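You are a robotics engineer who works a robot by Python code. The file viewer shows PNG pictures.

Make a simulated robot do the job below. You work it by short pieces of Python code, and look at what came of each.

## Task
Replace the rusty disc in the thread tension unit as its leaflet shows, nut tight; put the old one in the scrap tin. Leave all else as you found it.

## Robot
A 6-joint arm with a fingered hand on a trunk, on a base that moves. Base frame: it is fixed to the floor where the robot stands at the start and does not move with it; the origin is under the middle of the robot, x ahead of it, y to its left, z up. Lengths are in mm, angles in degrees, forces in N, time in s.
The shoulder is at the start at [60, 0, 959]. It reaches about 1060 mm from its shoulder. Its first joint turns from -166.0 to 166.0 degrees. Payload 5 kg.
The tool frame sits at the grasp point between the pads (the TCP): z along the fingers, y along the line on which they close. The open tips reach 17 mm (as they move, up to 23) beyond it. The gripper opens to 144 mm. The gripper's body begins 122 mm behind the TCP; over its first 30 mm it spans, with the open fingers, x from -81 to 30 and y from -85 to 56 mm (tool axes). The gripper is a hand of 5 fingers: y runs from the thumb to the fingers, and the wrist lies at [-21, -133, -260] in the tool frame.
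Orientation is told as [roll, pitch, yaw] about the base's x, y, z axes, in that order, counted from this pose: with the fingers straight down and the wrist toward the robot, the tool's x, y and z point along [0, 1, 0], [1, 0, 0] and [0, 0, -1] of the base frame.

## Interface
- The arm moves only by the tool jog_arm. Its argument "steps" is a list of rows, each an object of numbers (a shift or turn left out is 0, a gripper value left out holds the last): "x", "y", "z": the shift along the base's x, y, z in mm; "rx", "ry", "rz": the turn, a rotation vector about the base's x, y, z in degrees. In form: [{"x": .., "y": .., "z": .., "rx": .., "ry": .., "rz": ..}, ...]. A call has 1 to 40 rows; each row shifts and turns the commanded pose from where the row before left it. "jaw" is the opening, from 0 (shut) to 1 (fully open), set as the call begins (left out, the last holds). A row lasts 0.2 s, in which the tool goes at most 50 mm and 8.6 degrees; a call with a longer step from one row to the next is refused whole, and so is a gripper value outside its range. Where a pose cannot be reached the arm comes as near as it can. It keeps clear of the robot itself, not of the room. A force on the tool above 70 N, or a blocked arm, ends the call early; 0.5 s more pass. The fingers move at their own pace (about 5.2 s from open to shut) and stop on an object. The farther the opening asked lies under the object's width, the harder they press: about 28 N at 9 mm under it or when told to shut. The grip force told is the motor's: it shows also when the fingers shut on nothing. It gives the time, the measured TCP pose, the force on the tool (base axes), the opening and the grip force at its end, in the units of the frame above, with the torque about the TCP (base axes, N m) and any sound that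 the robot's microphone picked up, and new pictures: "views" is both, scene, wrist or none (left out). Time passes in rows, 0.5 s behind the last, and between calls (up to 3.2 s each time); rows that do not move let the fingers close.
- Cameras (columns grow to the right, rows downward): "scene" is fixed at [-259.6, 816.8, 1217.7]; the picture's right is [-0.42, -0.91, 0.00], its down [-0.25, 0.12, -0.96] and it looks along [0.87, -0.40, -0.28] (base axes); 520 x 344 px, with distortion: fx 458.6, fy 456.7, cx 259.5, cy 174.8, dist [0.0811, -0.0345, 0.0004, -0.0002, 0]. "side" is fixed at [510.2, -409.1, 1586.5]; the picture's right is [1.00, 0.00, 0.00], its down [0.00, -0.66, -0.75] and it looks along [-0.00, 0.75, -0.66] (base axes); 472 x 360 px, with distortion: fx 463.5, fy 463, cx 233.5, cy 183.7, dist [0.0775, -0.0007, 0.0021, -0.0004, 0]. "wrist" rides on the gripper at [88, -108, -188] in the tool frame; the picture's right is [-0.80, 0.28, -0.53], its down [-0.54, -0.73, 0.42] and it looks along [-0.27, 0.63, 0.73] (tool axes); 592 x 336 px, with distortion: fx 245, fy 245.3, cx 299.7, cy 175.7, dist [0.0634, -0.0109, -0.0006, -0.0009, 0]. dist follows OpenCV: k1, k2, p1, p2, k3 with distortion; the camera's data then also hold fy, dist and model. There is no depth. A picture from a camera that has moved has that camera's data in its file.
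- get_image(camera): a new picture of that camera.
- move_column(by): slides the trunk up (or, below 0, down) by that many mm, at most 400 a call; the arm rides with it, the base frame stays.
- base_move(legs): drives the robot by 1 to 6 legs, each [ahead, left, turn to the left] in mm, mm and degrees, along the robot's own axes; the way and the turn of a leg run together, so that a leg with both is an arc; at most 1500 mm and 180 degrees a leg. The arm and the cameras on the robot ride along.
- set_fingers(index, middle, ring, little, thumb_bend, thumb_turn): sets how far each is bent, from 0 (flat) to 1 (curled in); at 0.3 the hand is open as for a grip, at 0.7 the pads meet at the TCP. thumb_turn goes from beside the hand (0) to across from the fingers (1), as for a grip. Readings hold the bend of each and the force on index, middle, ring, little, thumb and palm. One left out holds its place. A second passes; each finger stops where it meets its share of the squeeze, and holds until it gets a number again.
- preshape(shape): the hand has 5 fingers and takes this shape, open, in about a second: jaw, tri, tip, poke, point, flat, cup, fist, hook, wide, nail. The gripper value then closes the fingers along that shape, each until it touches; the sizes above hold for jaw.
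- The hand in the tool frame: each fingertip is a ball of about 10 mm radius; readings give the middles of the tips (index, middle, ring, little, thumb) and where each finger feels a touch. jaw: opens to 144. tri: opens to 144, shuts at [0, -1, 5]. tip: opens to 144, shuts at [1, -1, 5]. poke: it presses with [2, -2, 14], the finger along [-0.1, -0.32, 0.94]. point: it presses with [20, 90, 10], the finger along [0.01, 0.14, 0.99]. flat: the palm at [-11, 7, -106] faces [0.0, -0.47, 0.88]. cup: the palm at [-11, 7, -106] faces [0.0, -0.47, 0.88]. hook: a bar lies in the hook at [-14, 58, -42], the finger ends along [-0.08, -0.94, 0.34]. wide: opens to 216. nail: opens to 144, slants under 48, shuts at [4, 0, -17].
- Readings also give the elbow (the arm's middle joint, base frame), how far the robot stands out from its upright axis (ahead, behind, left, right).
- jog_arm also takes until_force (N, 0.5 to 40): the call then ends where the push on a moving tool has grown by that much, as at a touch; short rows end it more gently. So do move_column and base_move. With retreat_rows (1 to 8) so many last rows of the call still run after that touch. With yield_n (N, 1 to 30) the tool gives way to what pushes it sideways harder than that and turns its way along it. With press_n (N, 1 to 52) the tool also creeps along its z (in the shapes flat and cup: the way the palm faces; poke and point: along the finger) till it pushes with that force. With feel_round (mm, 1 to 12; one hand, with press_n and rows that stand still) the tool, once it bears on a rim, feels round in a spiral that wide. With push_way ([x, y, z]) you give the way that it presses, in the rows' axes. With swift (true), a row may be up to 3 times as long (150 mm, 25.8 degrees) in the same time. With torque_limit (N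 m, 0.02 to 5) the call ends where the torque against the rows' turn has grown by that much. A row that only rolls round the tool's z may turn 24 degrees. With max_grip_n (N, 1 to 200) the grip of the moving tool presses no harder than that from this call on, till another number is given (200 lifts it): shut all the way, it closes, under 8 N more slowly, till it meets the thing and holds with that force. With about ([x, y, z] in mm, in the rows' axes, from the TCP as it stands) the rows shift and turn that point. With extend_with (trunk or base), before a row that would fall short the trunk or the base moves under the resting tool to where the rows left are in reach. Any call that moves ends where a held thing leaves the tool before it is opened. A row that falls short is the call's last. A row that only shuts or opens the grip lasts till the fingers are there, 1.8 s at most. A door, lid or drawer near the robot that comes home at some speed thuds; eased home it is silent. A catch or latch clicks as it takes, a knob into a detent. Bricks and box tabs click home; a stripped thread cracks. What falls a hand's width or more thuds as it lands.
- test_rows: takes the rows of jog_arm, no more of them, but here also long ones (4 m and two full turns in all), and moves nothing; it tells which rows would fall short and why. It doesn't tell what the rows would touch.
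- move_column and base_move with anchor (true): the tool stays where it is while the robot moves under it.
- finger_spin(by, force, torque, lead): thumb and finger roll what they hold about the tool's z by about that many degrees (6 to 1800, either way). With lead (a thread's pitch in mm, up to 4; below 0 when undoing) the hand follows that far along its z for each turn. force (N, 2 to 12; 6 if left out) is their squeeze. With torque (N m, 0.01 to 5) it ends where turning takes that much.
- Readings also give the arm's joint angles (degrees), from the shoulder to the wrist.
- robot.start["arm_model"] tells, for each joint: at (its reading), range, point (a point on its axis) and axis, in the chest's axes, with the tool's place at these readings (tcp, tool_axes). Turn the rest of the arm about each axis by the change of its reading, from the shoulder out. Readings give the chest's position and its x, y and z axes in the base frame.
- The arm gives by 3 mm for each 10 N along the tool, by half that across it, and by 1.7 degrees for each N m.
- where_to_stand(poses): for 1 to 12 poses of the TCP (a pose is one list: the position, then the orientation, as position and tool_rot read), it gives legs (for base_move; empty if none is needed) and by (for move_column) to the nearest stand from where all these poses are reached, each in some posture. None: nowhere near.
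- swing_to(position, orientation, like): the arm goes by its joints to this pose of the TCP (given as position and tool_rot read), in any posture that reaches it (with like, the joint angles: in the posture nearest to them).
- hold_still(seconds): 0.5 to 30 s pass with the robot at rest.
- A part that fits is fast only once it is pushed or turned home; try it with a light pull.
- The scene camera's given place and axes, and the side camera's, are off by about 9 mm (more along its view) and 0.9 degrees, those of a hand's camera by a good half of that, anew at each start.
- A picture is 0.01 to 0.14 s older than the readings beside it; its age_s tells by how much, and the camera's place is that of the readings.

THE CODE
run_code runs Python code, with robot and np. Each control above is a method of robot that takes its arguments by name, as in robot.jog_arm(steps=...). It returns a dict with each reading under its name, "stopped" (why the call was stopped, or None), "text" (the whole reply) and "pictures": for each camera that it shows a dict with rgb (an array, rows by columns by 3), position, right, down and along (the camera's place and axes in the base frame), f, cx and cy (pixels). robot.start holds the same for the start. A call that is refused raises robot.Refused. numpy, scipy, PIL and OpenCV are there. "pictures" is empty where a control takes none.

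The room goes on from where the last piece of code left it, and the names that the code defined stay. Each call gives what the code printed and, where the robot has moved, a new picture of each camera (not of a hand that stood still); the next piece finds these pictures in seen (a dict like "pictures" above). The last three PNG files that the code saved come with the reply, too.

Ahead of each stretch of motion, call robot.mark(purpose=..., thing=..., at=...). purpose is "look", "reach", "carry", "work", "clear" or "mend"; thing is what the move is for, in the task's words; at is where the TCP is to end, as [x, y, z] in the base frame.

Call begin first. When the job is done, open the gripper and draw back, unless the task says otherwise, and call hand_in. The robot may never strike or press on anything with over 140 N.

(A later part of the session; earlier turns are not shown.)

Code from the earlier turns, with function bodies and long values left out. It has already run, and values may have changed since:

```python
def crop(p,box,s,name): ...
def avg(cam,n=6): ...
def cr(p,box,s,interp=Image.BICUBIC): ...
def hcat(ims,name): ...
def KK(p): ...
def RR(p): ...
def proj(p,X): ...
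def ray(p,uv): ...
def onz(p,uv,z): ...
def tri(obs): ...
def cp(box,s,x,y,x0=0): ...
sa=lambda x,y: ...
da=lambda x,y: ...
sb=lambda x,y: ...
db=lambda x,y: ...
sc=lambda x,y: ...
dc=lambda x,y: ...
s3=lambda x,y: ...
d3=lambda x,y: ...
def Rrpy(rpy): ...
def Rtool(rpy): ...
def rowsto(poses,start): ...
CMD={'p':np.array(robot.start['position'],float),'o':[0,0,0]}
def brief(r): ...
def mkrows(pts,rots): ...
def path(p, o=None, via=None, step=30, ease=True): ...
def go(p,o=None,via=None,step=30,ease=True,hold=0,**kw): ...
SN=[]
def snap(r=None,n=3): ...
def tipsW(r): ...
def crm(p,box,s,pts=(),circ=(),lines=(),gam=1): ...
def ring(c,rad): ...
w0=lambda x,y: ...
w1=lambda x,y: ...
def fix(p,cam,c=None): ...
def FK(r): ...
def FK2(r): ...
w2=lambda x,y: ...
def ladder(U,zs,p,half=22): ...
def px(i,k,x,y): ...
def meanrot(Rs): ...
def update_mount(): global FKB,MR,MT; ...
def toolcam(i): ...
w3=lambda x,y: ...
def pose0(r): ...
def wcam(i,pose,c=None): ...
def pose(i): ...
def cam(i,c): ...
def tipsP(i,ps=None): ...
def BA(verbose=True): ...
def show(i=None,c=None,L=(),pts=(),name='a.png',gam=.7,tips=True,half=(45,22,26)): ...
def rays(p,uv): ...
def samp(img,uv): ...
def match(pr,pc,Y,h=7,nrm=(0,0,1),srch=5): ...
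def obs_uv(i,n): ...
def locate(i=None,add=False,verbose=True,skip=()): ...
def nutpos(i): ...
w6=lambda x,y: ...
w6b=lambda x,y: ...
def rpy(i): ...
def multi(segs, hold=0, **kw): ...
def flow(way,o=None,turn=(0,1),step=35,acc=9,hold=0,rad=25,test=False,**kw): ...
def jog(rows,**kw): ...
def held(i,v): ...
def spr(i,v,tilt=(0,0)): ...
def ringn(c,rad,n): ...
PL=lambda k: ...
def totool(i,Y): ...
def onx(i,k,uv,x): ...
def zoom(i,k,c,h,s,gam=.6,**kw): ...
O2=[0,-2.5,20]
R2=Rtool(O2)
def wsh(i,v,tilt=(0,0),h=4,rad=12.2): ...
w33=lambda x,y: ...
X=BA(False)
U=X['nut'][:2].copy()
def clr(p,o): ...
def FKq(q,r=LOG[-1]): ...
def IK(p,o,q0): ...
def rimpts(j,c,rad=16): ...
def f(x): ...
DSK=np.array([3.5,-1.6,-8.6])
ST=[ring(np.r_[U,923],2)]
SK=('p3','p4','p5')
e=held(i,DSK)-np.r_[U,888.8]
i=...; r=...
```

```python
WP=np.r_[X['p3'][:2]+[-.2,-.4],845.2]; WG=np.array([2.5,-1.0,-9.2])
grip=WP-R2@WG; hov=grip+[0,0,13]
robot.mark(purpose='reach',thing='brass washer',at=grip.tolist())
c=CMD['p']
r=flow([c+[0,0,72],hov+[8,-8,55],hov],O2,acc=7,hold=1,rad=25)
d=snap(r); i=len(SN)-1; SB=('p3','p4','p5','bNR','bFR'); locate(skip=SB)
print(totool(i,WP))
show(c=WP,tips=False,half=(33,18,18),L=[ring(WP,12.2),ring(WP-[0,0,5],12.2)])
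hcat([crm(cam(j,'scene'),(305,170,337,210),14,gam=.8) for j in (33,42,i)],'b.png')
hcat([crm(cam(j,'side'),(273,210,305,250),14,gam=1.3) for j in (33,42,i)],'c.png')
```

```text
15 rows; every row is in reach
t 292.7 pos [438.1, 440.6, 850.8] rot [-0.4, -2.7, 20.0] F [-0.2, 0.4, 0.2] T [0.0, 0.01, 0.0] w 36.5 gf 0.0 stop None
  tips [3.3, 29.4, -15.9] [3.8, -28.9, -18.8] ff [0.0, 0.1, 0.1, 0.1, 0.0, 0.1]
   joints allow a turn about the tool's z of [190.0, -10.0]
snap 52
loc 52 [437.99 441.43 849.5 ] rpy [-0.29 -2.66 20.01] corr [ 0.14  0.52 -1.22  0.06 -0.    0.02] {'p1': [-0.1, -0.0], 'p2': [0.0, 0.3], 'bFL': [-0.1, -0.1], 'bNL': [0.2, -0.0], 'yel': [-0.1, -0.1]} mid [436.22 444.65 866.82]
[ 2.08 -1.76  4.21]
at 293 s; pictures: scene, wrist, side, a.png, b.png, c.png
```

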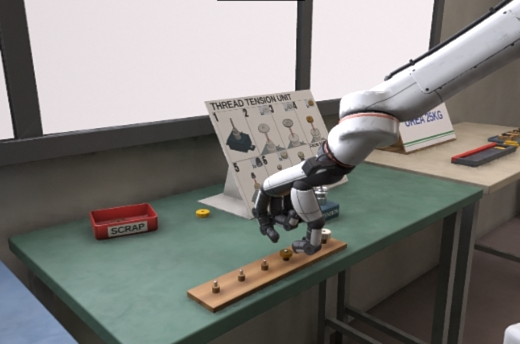

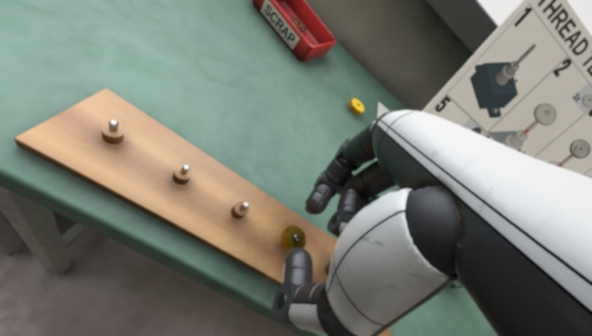

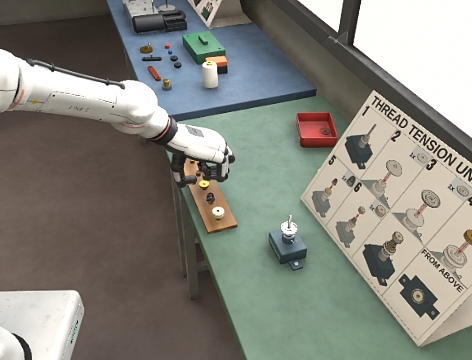

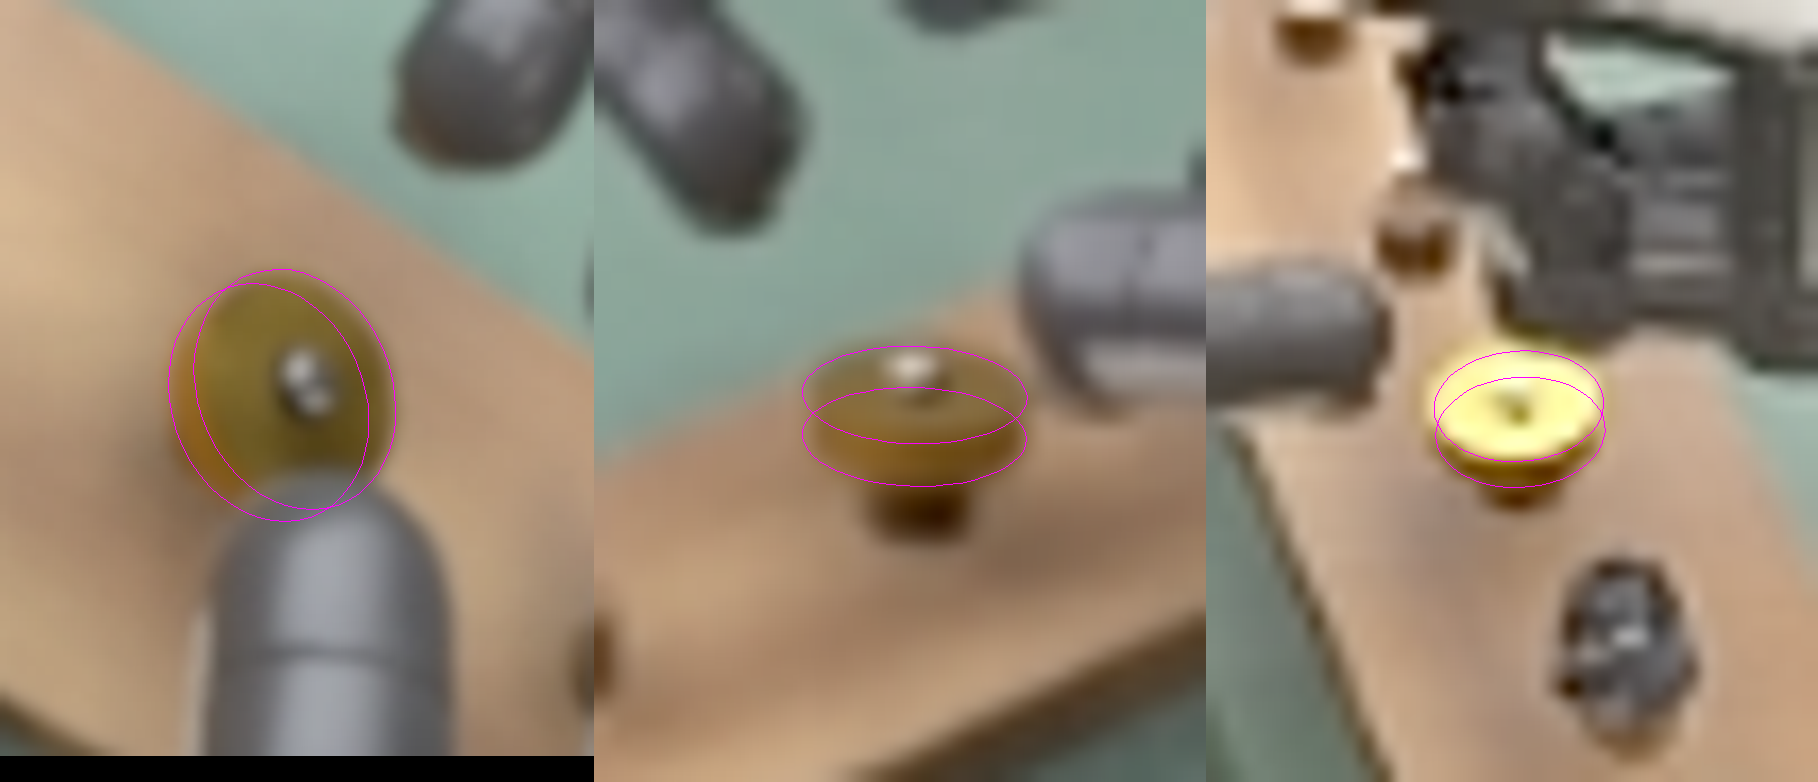

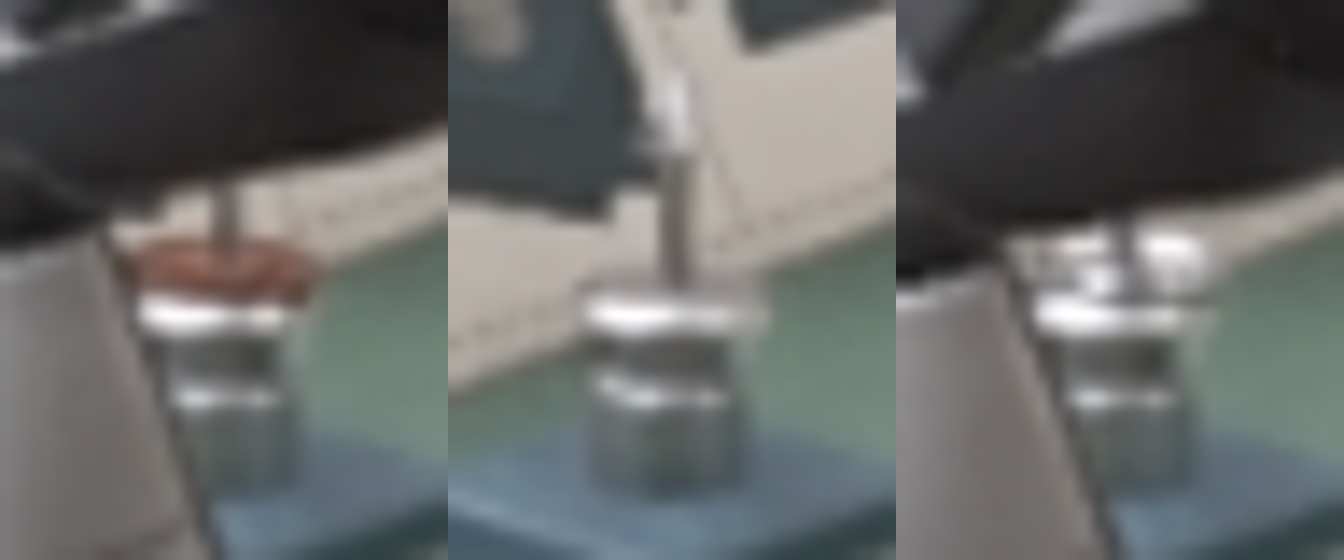

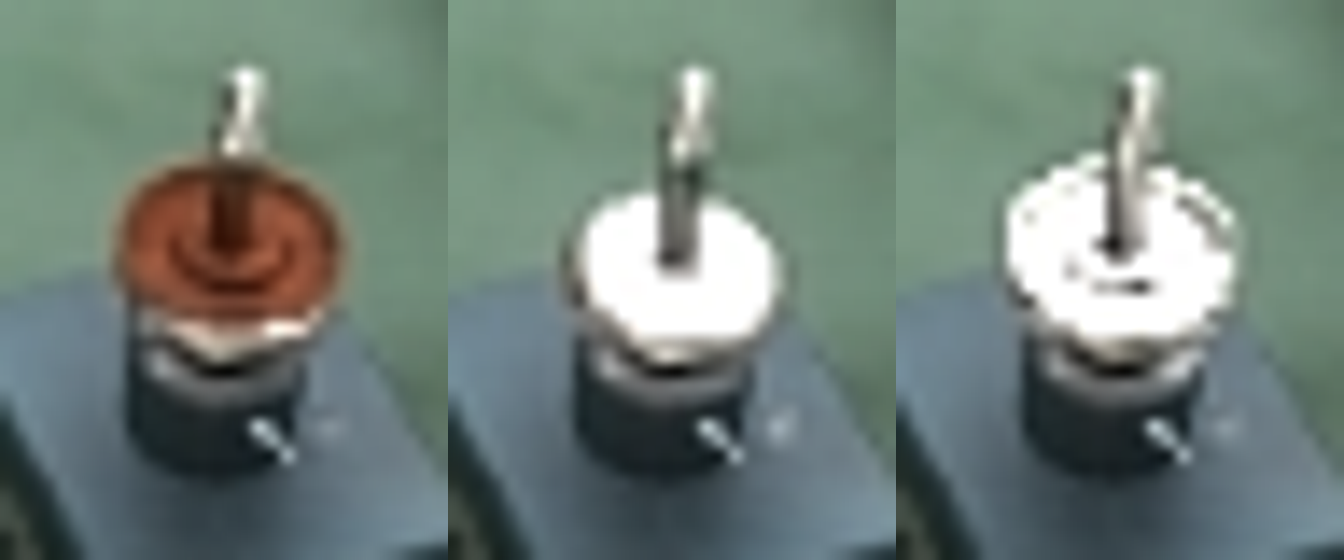

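```python
r=go(grip+[0,0.2,0.2],step=6,hold=1,jaw=0.18)
d=snap(r); i=len(SN)-1; locate(skip=SB)
e=WP-held(i,WG); print('off',e)
first=tuple(0.7*e) if np.linalg.norm(e)>1.0 else (0,0,0)
r=jog([first]+[(0,0,0)]*3,jaw=0,max_grip_n=6)
d=snap(r); i=len(SN)-1; locate(skip=SB)
print(totool(i,WP))
show(c=WP,tips=False,half=(33,18,18),L=[ring(WP,12.2)],name='b.png')
if r.get('touch') and r['touch'][0] and r['touch'][4]:
    WSH=np.array([3.0,-1.0,-8.8])
    robot.mark(purpose='carry',thing='brass washer, onto the stud',at=(np.r_[U,894.7]-R2@WSH).tolist())
    r=jog([(0,0,1),(0,0,2),(0,0,4),(0,0,6),(0,0,6),(0,0,4)])
    d=snap(r); i=len(SN)-1; locate(skip=SB)
    show(c=held(i,WSH),tips=False,half=(33,18,18),L=wsh(i,WSH,(0,0),h=5,rad=12))
```

```text
t 293.9 pos [436.6, 440.6, 836.1] rot [-0.4, -2.7, 20.0] F [-1.0, -0.4, 0.3] T [0.0, -0.05, 0.0] w 26.7 gf 0.1 stop None
  tips [3.1, 22.4, -15.8] [3.1, -24.0, -17.7] ff [0.0, 0.0, 0.1, 0.0, 0.1, 0.0]
   joints allow a turn about the tool's z of [190.0, -10.0]
snap 53
loc 53 [437.73 441.24 835.57] rpy [-0.35 -2.61 19.96] corr [ 0.54  0.42 -0.6   0.01  0.   -0.03] {'p1': [-0.1, -0.0], 'p2': [-0.0, 0.2], 'bFL': [-0.0, -0.0], 'bNL': [0.1, -0.1], 'yel': [-0.1, -0.1]} mid [435.17 443.72 852.24]
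off [ 0.29 -0.33  0.5 ]
t 295.8 pos [436.4, 440.6, 836.8] rot [-0.4, -2.7, 20.0] F [0.5, -0.8, 2.1] T [0.02, 0.02, 0.01] w 15.0 gf 5.9 stop None
  tips [4.9, 17.7, -16.3] [2.7, -20.8, -19.0] ff [5.0, 0.0, 0.0, 0.1, 4.6, 0.0]
   mean force [0.45, -0.11, 0.85]
   touch [[1.2, 9.4, -7.9], None, None, None, [-1.5, -11.5, -6.4]]
   joints allow a turn about the tool's z of [190.0, -10.0]
snap 54
loc 54 [437.88 441.23 836.22] rpy [-0.35 -2.66 19.94] corr [ 0.7   0.36 -0.85 -0.02 -0.01 -0.05] {'p1': [0.0, -0.2], 'p2': [-0.1, 0.2], 'bFL': [-0.1, -0.0], 'bNL': [0.1, -0.0], 'yel': [-0.1, -0.0]} mid [434.32 444.1  853.75]
[ 2.15 -0.98 -9.05]
t 297.3 pos [436.5, 440.7, 859.8] rot [-0.4, -2.7, 20.0] F [-0.5, -0.6, -0.3] T [0.01, -0.03, -0.02] w 14.9 gf 5.5 stop None
  tips [3.5, 17.0, -15.5] [3.2, -19.8, -17.4] ff [4.5, 0.0, 0.0, 0.0, 4.3, 0.0]
   touch [[-0.7, 10.3, -6.6], None, None, None, [0.1, -11.5, -6.8]]
   joints allow a turn about the tool's z of [190.0, -10.0]
snap 55
loc 55 [437.3  440.8  859.24] rpy [-0.34 -2.67 20.  ] corr [ 0.96  0.23 -0.5   0.02 -0.01 -0.03] {'p1': [-0.1, -0.0], 'p2': [0.0, 0.1], 'bFL': [-0.0, -0.1], 'bNL': [0.1, -0.0], 'yel': [-0.1, -0.0]} mid [434.09 443.3  875.58]
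at 297 s; pictures: scene, wrist, side, b.png, a.png
```

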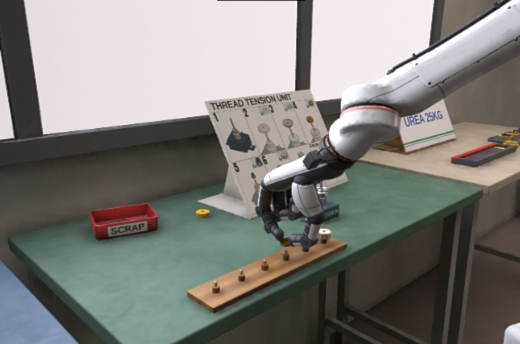

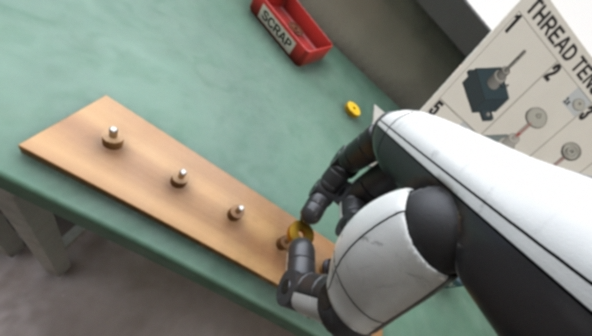

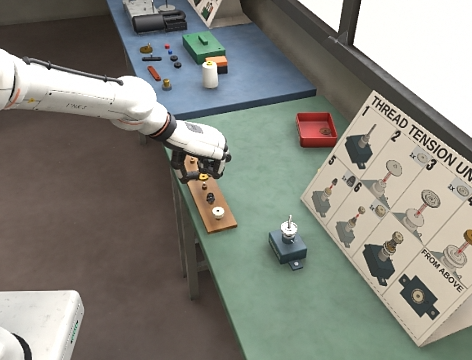

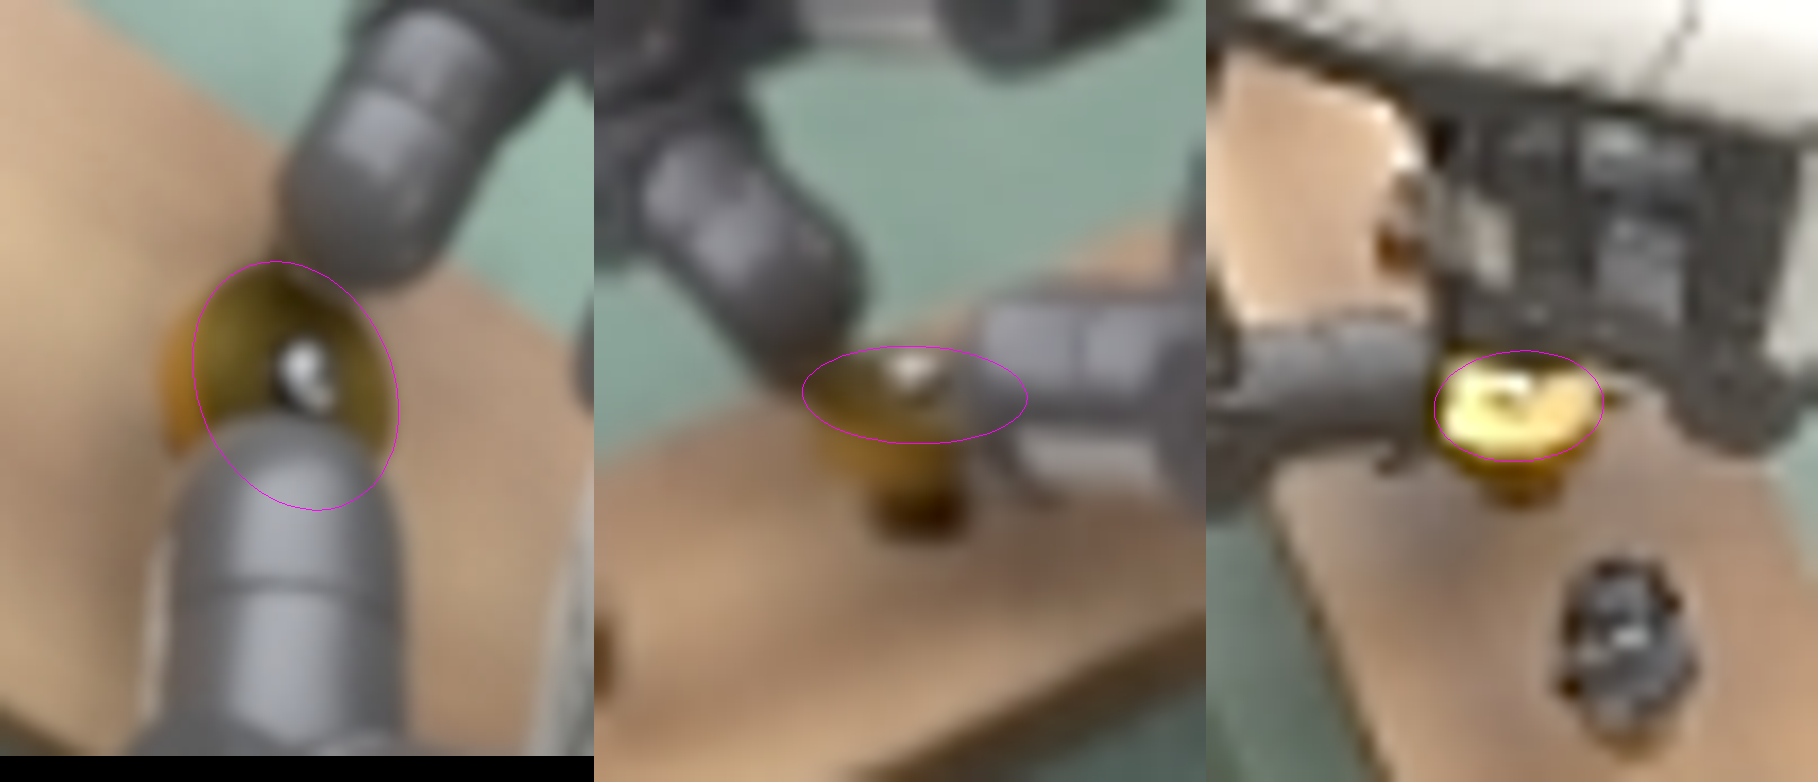

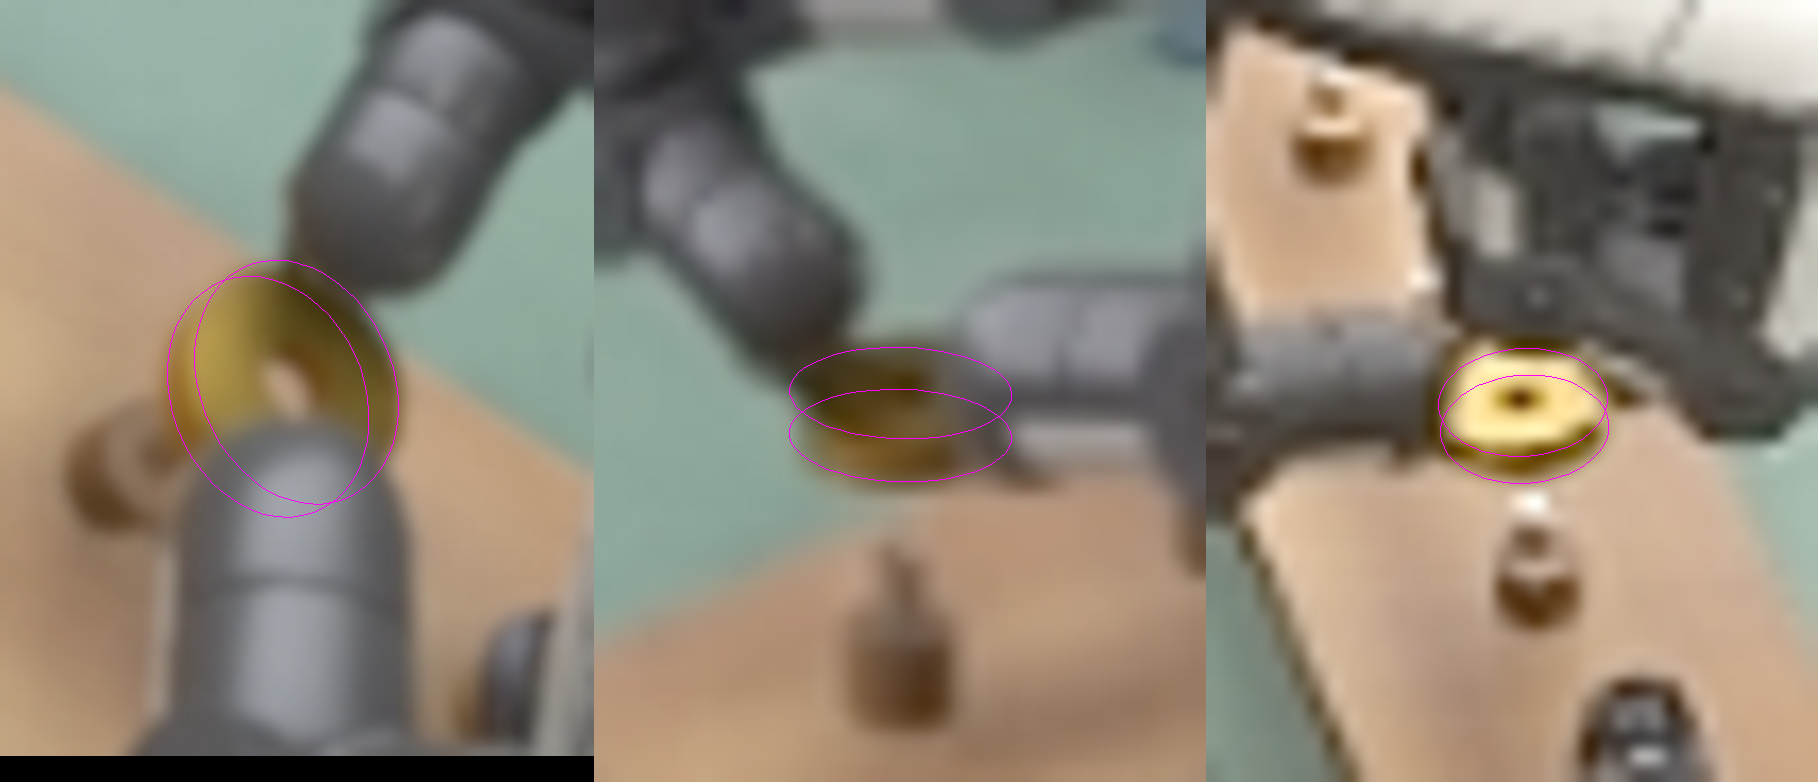

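```python
WSH=np.array([2.9,-0.9,-8.7])
hov=np.r_[U,937]-R2@WSH+[-1.3,0,0]
c=CMD['p']
r=flow([c+[25,-25,52],hov+[-15,18,30],hov],O2,acc=5,step=28,hold=1,rad=50)
d=snap(r); i=len(SN)-1; locate(skip=SK)
print(held(i,WSH)-np.r_[U,923.5])
show(c=held(i,WSH)-[0,0,8],half=(33,18,18),L=wsh(i,WSH,(3,0),h=5,rad=12)+wsh(i,WSH,rad=3.4)[:1]+ST,tips=False)
```

```text
16 rows; every row is in reach
t 301.0 pos [623.4, 249.7, 928.9] rot [-0.6, -2.5, 20.2] F [-0.3, 0.1, 0.2] T [0.01, 0.02, -0.01] w 14.9 gf 5.7 stop None
  tips [3.5, 17.0, -15.5] [3.2, -19.8, -17.4] ff [4.5, 0.0, 0.0, 0.0, 4.4, 0.0]
   touch [[0.5, 10.3, -7.3], None, None, None, [0.0, -12.5, -7.3]]
   joints allow a turn about the tool's z of [0.0, 0.0]
snap 56
loc 56 [624.49 250.29 927.88] rpy [-0.55 -2.58 20.16] corr [ 0.93  0.56 -0.9  -0.   -0.02 -0.04] {'bFR': [0.1, -0.2], 'yel': [-0.0, -0.1], 'leafBL': [-0.1, 0.1], 'scr': [-0.1, 0.2]} mid [621.28 252.85 944.21]
[-0.48 -0.38 13.  ]
at 301 s; pictures: scene, wrist, side, a.png
```

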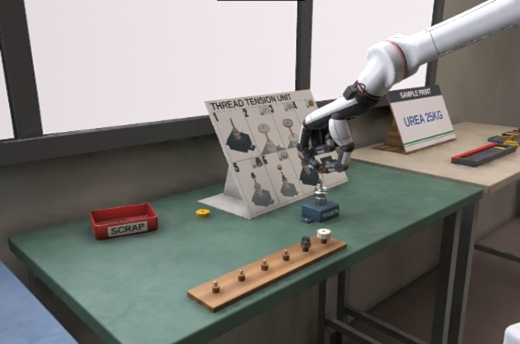

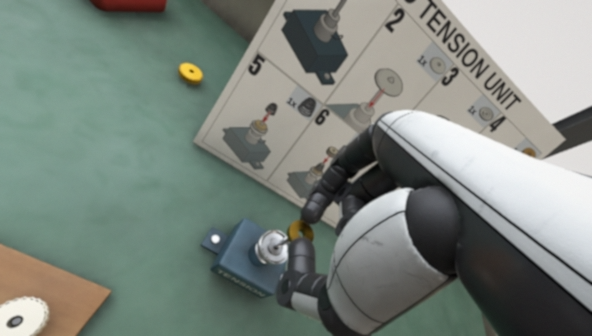

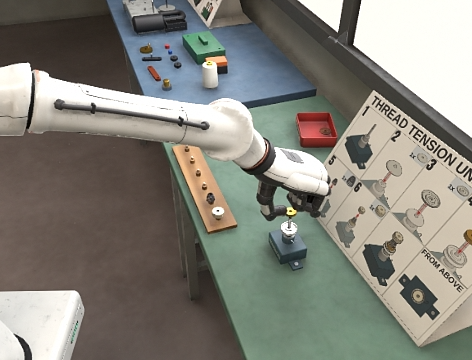

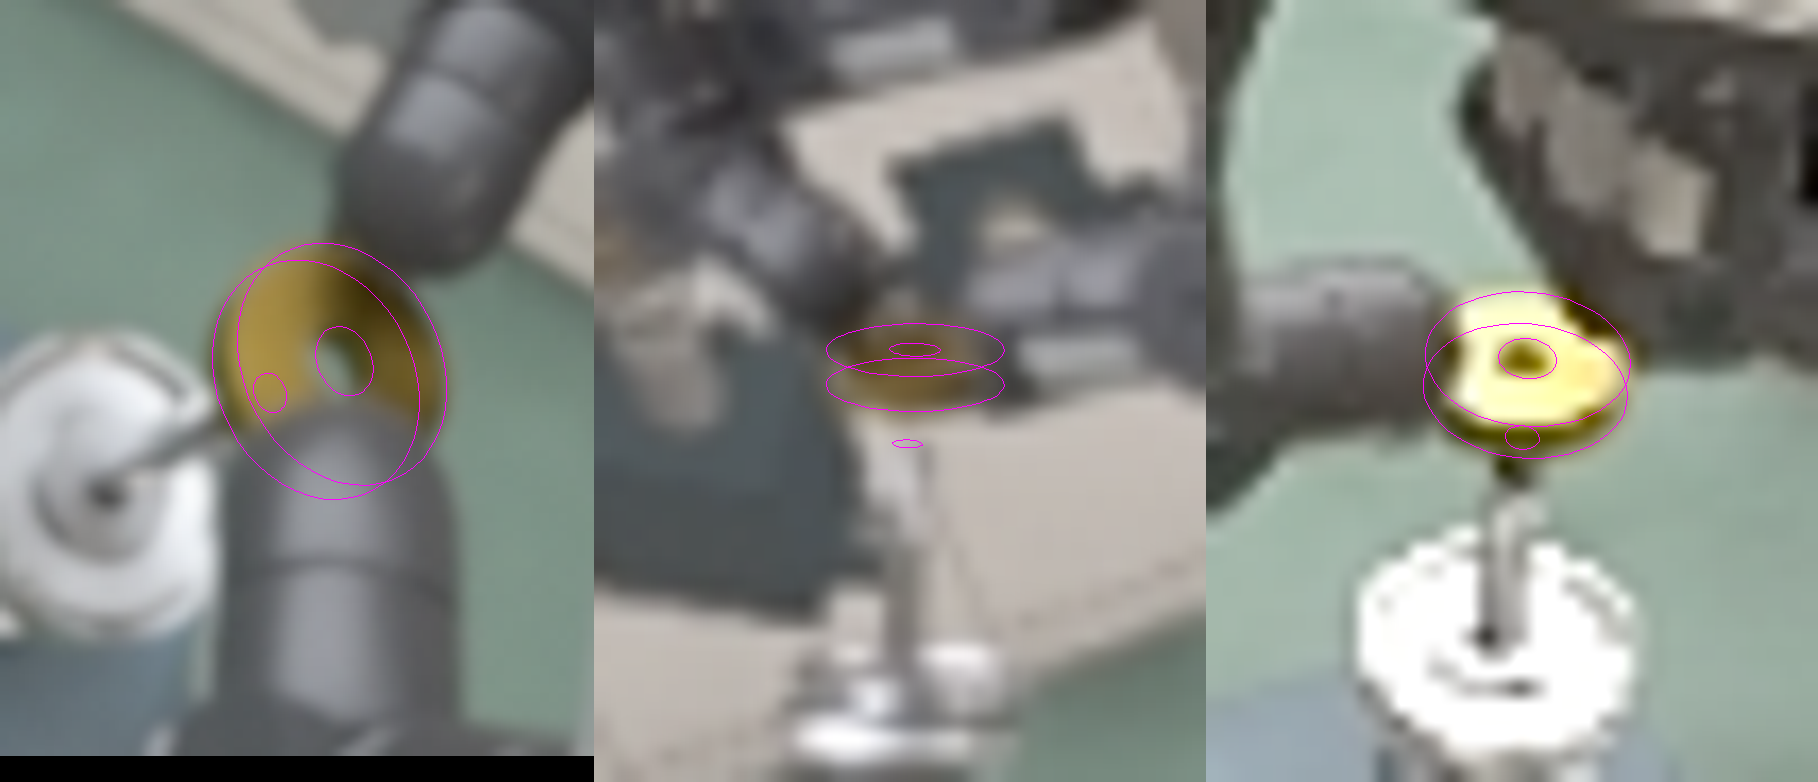

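```python
r=jog([(.5,.4,-2),(0.1,0,-2),(0,0,-1.5)]+[(0,0,-1)]*5+[(0,0,-2)]*6+[(0,0,0)]*2,until_force=3)
d=snap(r); i=len(SN)-1; locate(skip=SK)
print(held(i,WSH)-np.r_[U,894.7])
show(c=held(i,WSH)-[0,0,8],half=(33,18,18),L=wsh(i,WSH,(3,0),h=5,rad=12)+ST,tips=False)
```

```text
t 304.5 pos [625.8, 249.3, 907.2] rot [-0.7, -2.5, 20.2] F [0.2, 0.8, -0.2] T [-0.02, -0.05, 0.02] w 14.9 gf 6.3 stop None
  tips [3.5, 17.0, -15.5] [3.2, -19.8, -17.4] ff [4.5, 0.0, 0.1, 0.0, 4.2, 0.0]
   mean force [0.4, 0.0, -0.14]
   touch [[0.1, 10.0, -6.2], None, None, None, [-0.3, -12.0, -7.2]]
   joints allow a turn about the tool's z of [0.0, 0.0]
snap 57
loc 57 [625.53 250.98 905.86] rpy [-0.59 -2.55 20.14] corr [ 0.03  1.18 -0.81  0.01  0.02 -0.04] {'bFR': [0.1, -0.3], 'yel': [-0.1, -0.1], 'leafBL': [0.0, 0.2], 'scr': [-0.3, 0.2]} mid [622.32 253.55 922.2 ]
[ 0.56  0.31 19.78]
at 305 s; pictures: scene, wrist, side, a.png
```

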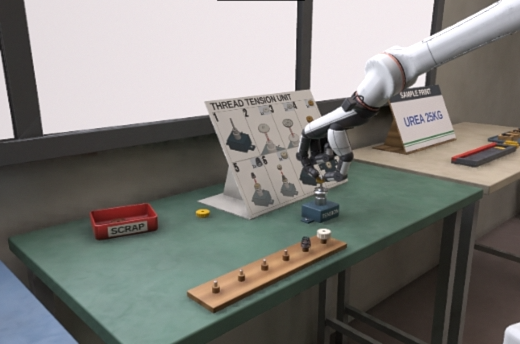

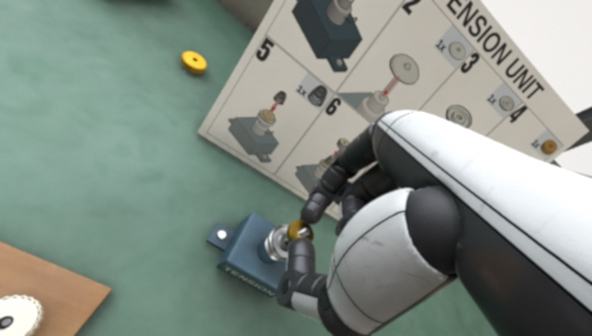

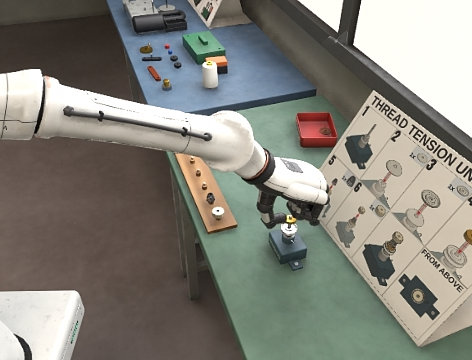

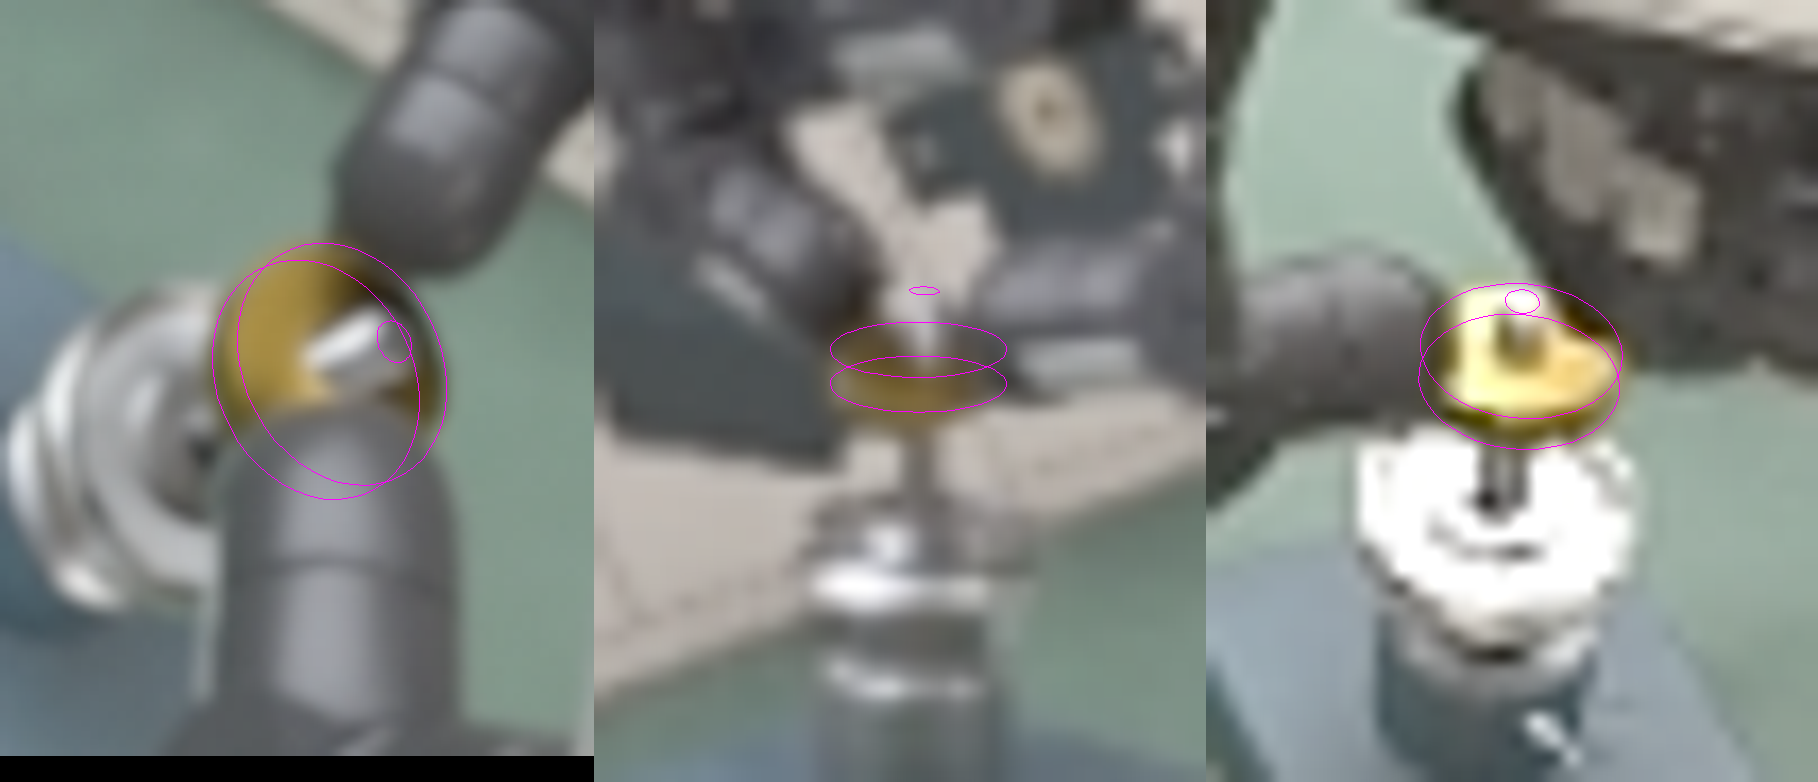

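```python
r=jog([(0,0,-2)]+[(.06,0,-2.5)]*6+[(0,0,-1.2)]*2+[(0,0,0)],until_force=4)
d=snap(r); i=len(SN)-1; locate(skip=SK)
e=held(i,WSH)-np.r_[U,894.7]; print(e)
if e[2]<4:
    robot.mark(purpose='clear',thing='brass washer on the stud',at=(pose(i)[0]+[0,0,50]).tolist())
    r=jog([(0,0,0)],jaw=0.23)
    d=snap(r); i=len(SN)-1; locate(skip=SK)
show(c=np.r_[U,893],tips=False,half=(33,20,20),L=[ring(np.r_[U,888.8],16.3),ring(np.r_[U,894.7],12.3)],gam=.8)
```

```text
t 306.7 pos [625.3, 251.0, 886.2] rot [-0.6, -2.5, 20.2] F [0.2, -0.7, 0.9] T [0.01, 0.02, 0.02] w 14.9 gf 5.8 stop None
  tips [3.5, 17.0, -15.5] [3.2, -19.8, -17.4] ff [5.5, 0.0, 0.0, 0.1, 5.1, 0.1]
   touch [[-0.4, 9.8, -7.4], None, None, None, [-0.6, -12.6, -7.1]]
   joints allow a turn about the tool's z of [0.0, 0.0]
snap 58
loc 58 [626.24 250.87 886.47] rpy [-0.53 -2.6  20.13] corr [ 0.93  0.27 -0.3   0.02 -0.03 -0.07] {'bFR': [0.2, -0.3], 'yel': [0.0, -0.2], 'leafBL': [-0.1, 0.2], 'scr': [-0.3, 0.3]} mid [623.03 253.42 902.81]
[1.27 0.2  0.4 ]
t 310.6 pos [625.4, 251.2, 885.9] rot [-0.7, -2.5, 20.2] F [0.5, 0.6, 0.3] T [0.04, 0.01, 0.01] w 32.7 gf 0.1 stop None
  tips [2.3, 27.1, -15.5] [2.9, -28.3, -17.5] ff [0.1, 0.0, 0.1, 0.0, 0.0, 0.0]
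   mean force [-0.12, 0.04, 0.38]
   joints allow a turn about the tool's z of [0.0, 0.0]
snap 59
loc 59 [626.31 251.06 886.21] rpy [-0.59 -2.58 20.12] corr [ 0.53  0.24 -0.3   0.02 -0.02 -0.06] {'bFR': [0.1, -0.3], 'yel': [0.0, -0.1], 'leafBL': [-0.0, 0.2], 'scr': [-0.2, 0.3]} mid [624.1  253.2  902.64]
at 311 s; pictures: scene, wrist, side, a.png
```

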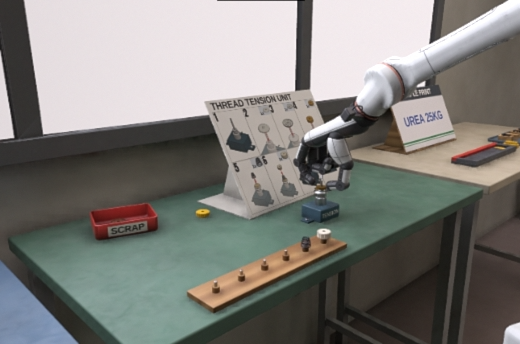

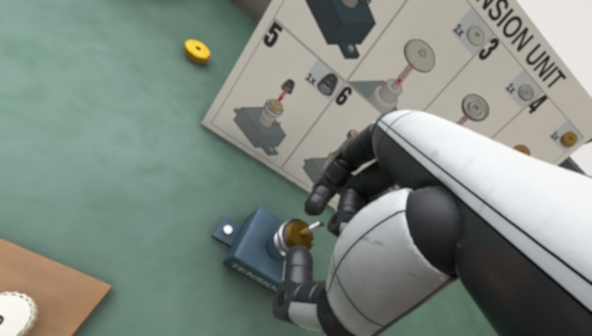

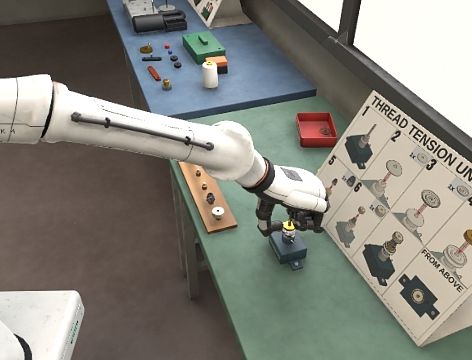

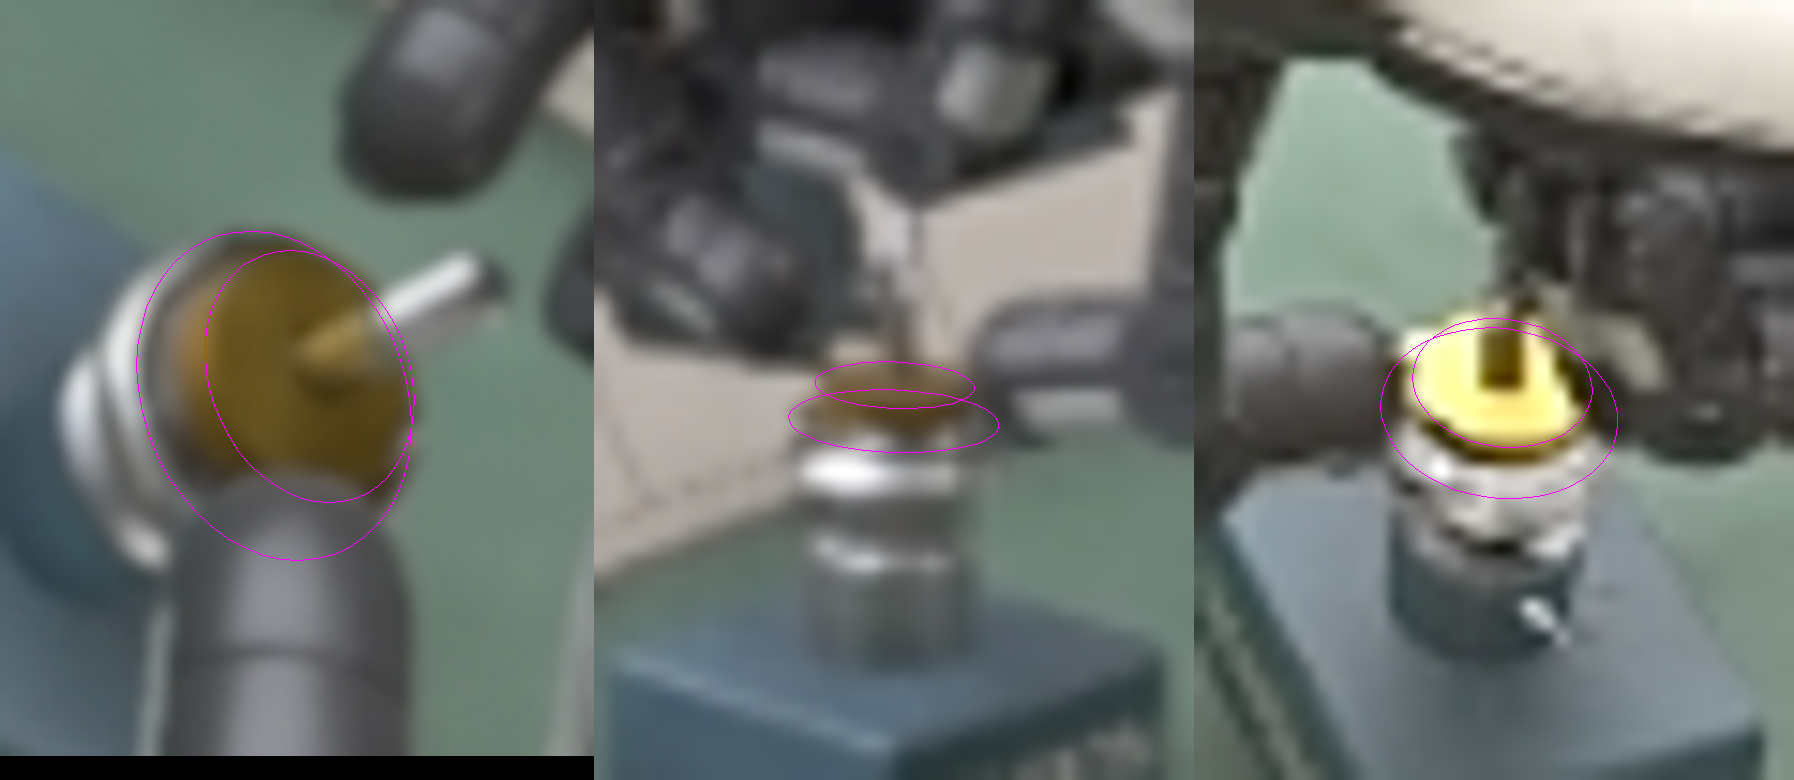

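```python
for i,s in enumerate(SN):
    r=s['r']
    print(i,r.get('clock'),np.round(pose(i)[0],1) if 'position' in r else None,r.get('tool_rot'),r.get('shape'),r.get('gripper_width'))
from PIL import Image
d=SN[59]
hcat([Image.fromarray(d[k]['rgb']) for k in ['wrist','scene','side']],'a.png')
```

```text
0 0.0 [ 144.3  403.5 1126.1] [0.0, 0.0, 0.0] jaw 143.8
1 4.0 [ 380.6  334.8 1020.3] [0.0, 0.0, 11.9] tip 51.6
2 6.7 [624.6 249.4 959.2] [-0.2, 0.3, 20.1] tip 51.6
3 8.1 [622.  254.5 927.2] [-0.3, 0.3, 20.1] tip 41.1
4 10.1 [622.5 253.2 926.8] [-0.3, 0.3, 20.1] tip 25.8
5 48.2 [622.5 252.1 928.5] [-0.2, -0.1, 19.9] tip 31.8
6 124.8 [621.9 252.7 932. ] [-1.0, -0.6, 120.1] tip 30.5
7 184.3 [621.2 254.1 939.3] [-1.7, -0.6, 119.6] tip 23.8
8 190.0 [474.2 339.6 868.9] [-0.3, 0.0, 20.1] tip 24.1
9 192.4 [473.  339.6 854.9] [-0.2, 0.0, 20.1] tip 25.0
10 196.4 [624.3 253.1 932.1] [-0.2, 0.1, 20.1] tip 35.8
11 199.0 [624.6 251.7 910. ] [-0.2, 0.0, 20.1] tip 16.8
12 200.7 [623.8 253.4 948.7] [-0.2, 0.0, 20.1] tip 18.0
13 203.9 [456.  389.9 874.3] [-0.2, 0.0, 20.1] tip 18.1
14 206.4 [455.2 390.  858.7] [-0.2, 0.0, 20.1] tip 18.3
15 207.7 [454.6 390.3 858.6] [-0.2, -0.1, 20.1] tip 18.3
16 212.2 [624.4 254.  921.4] [-0.2, 0.0, 20.1] tip 36.5
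17 213.6 [623.6 252.7 899.7] [-0.2, 0.0, 20.1] tip 31.2
18 214.7 [623.4 252.8 900.9] [-0.2, -0.1, 20.1] tip 23.8
19 216.2 [623.8 251.7 916. ] [-0.2, -0.1, 20.1] tip 22.0
20 218.1 [623.8 253.5 907.2] [-0.2, 0.0, 20.1] nail 133.5
21 223.2 [623.8 253.5 907. ] [-0.2, 0.0, 20.1] nail 36.4
22 224.8 [624.8 250.  878.2] [-0.4, -2.4, 20.2] nail 36.8
23 226.1 [625.3 250.  877.9] [-0.4, -2.4, 20.2] nail 26.4
24 227.2 [624.1 250.6 880.7] [-0.4, -2.4, 20.2] nail 29.0
25 228.8 [624.2 250.6 880.9] [-0.4, -2.4, 20.2] nail 25.0
26 229.6 [625.6 250.1 882.9] [-0.4, -2.4, 20.2] nail 27.7
27 230.6 [626.1 250.  884.3] [-0.4, -2.4, 20.2] nail 18.7
28 231.9 [626.6 250.  894.1] [-0.4, -2.4, 20.2] nail 14.6
29 234.0 [626.7 249.8 894. ] [-0.4, -2.4, 20.2] nail 14.6
30 235.4 [624.6 250.3 905. ] [-0.4, -2.4, 20.2] nail 14.5
31 236.5 [625.8 249.8 904.7] [-0.3, -2.4, 20.4] nail 14.5
32 238.6 [624.9 249.4 931.5] [-0.4, -2.5, 20.1] nail 14.5
33 242.1 [439.7 441.2 853.4] [-0.5, -2.5, 20.1] nail 14.5
34 243.0 [437.5 438.9 847.2] [-0.4, -2.5, 20.1] nail 14.5
35 245.7 [438.2 438.6 836.8] [-0.4, -2.5, 20.1] nail 15.2
36 250.8 [626.5 250.6 889.3] [-0.4, -2.3, 20.3] nail 35.8
37 253.8 [625.4 250.8 880.2] [-0.3, -2.4, 20.1] nail 23.2
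38 255.8 [625.  251.4 894.2] [-0.3, -2.4, 20.1] nail 23.2
39 258.1 [625.8 250.4 934.7] [-0.3, -2.4, 20.1] nail 22.5
40 263.0 [748.8 691.6 889.1] [-10.3, -24.8, 55.3] nail 23.4
41 266.6 [758.1 701.1 851.6] [-10.3, -24.8, 55.3] nail 32.9
42 271.3 [380.8 598.4 848.5] [-0.5, -2.5, 20.3] nail 37.2
43 272.4 [384.7 597.3 834.9] [-0.5, -2.5, 20.3] nail 37.2
44 274.5 [383.1 596.7 835.3] [-0.5, -2.5, 20.3] nail 23.5
45 276.0 [383.1 596.7 857.8] [-0.4, -2.5, 20.3] nail 23.1
46 280.5 [628.3 250.3 929.1] [-0.2, -2.4, 20.0] nail 23.1
47 281.1 [625.8 250.4 921.6] [-0.5, -2.5, 20.2] nail 23.1
48 283.7 [626.2 250.7 906.3] [-0.4, -2.7, 20.0] nail 21.9
49 285.7 [625.7 250.2 890.4] [-0.4, -2.4, 20.0] nail 22.2
50 287.6 [625.3 250.4 881.4] [-0.4, -2.6, 20.0] nail 22.2
51 289.3 [625.6 250.3 881.2] [-0.4, -2.5, 19.9] nail 36.5
52 292.7 [438.  441.4 849.5] [-0.4, -2.7, 20.0] nail 36.5
53 293.9 [437.7 441.2 835.6] [-0.4, -2.7, 20.0] nail 26.7
54 295.8 [437.9 441.2 836.2] [-0.4, -2.7, 20.0] nail 15.0
55 297.3 [437.3 440.8 859.2] [-0.4, -2.7, 20.0] nail 14.9
56 301.0 [624.5 250.3 927.9] [-0.6, -2.5, 20.2] nail 14.9
57 304.5 [625.5 251.  905.9] [-0.7, -2.5, 20.2] nail 14.9
58 306.7 [626.2 250.9 886.5] [-0.6, -2.5, 20.2] nail 14.9
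59 310.6 [626.3 251.1 886.2] [-0.7, -2.5, 20.2] nail 32.7
at 311 s; pictures: a.png
```

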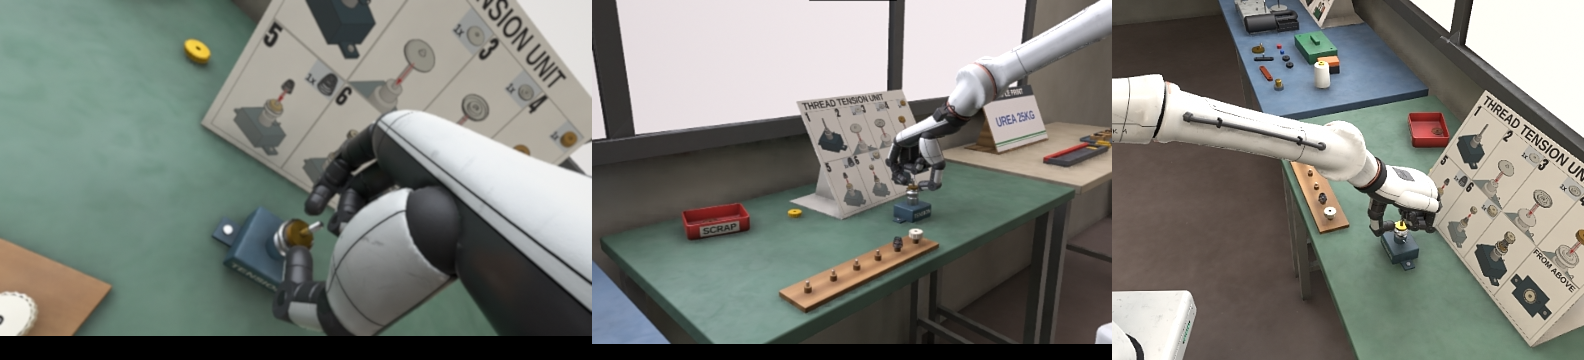

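```python
c4=np.r_[X['p4'][:2],848]
L=[ring(np.r_[X['p4'][:2],839.5],10),ring(np.r_[X['p4'][:2],856.5],5.7)]
show(59,c=c4,half=(33,14,14),L=L,tips=False,name='a.png')
show(55,c=c4,half=(33,14,14),L=L,tips=False,name='b.png')
show(15,c=c4,half=(33,18,18),L=L,tips=True,name='c.png')
```

```text
at 311 s; pictures: a.png, b.png, c.png
```

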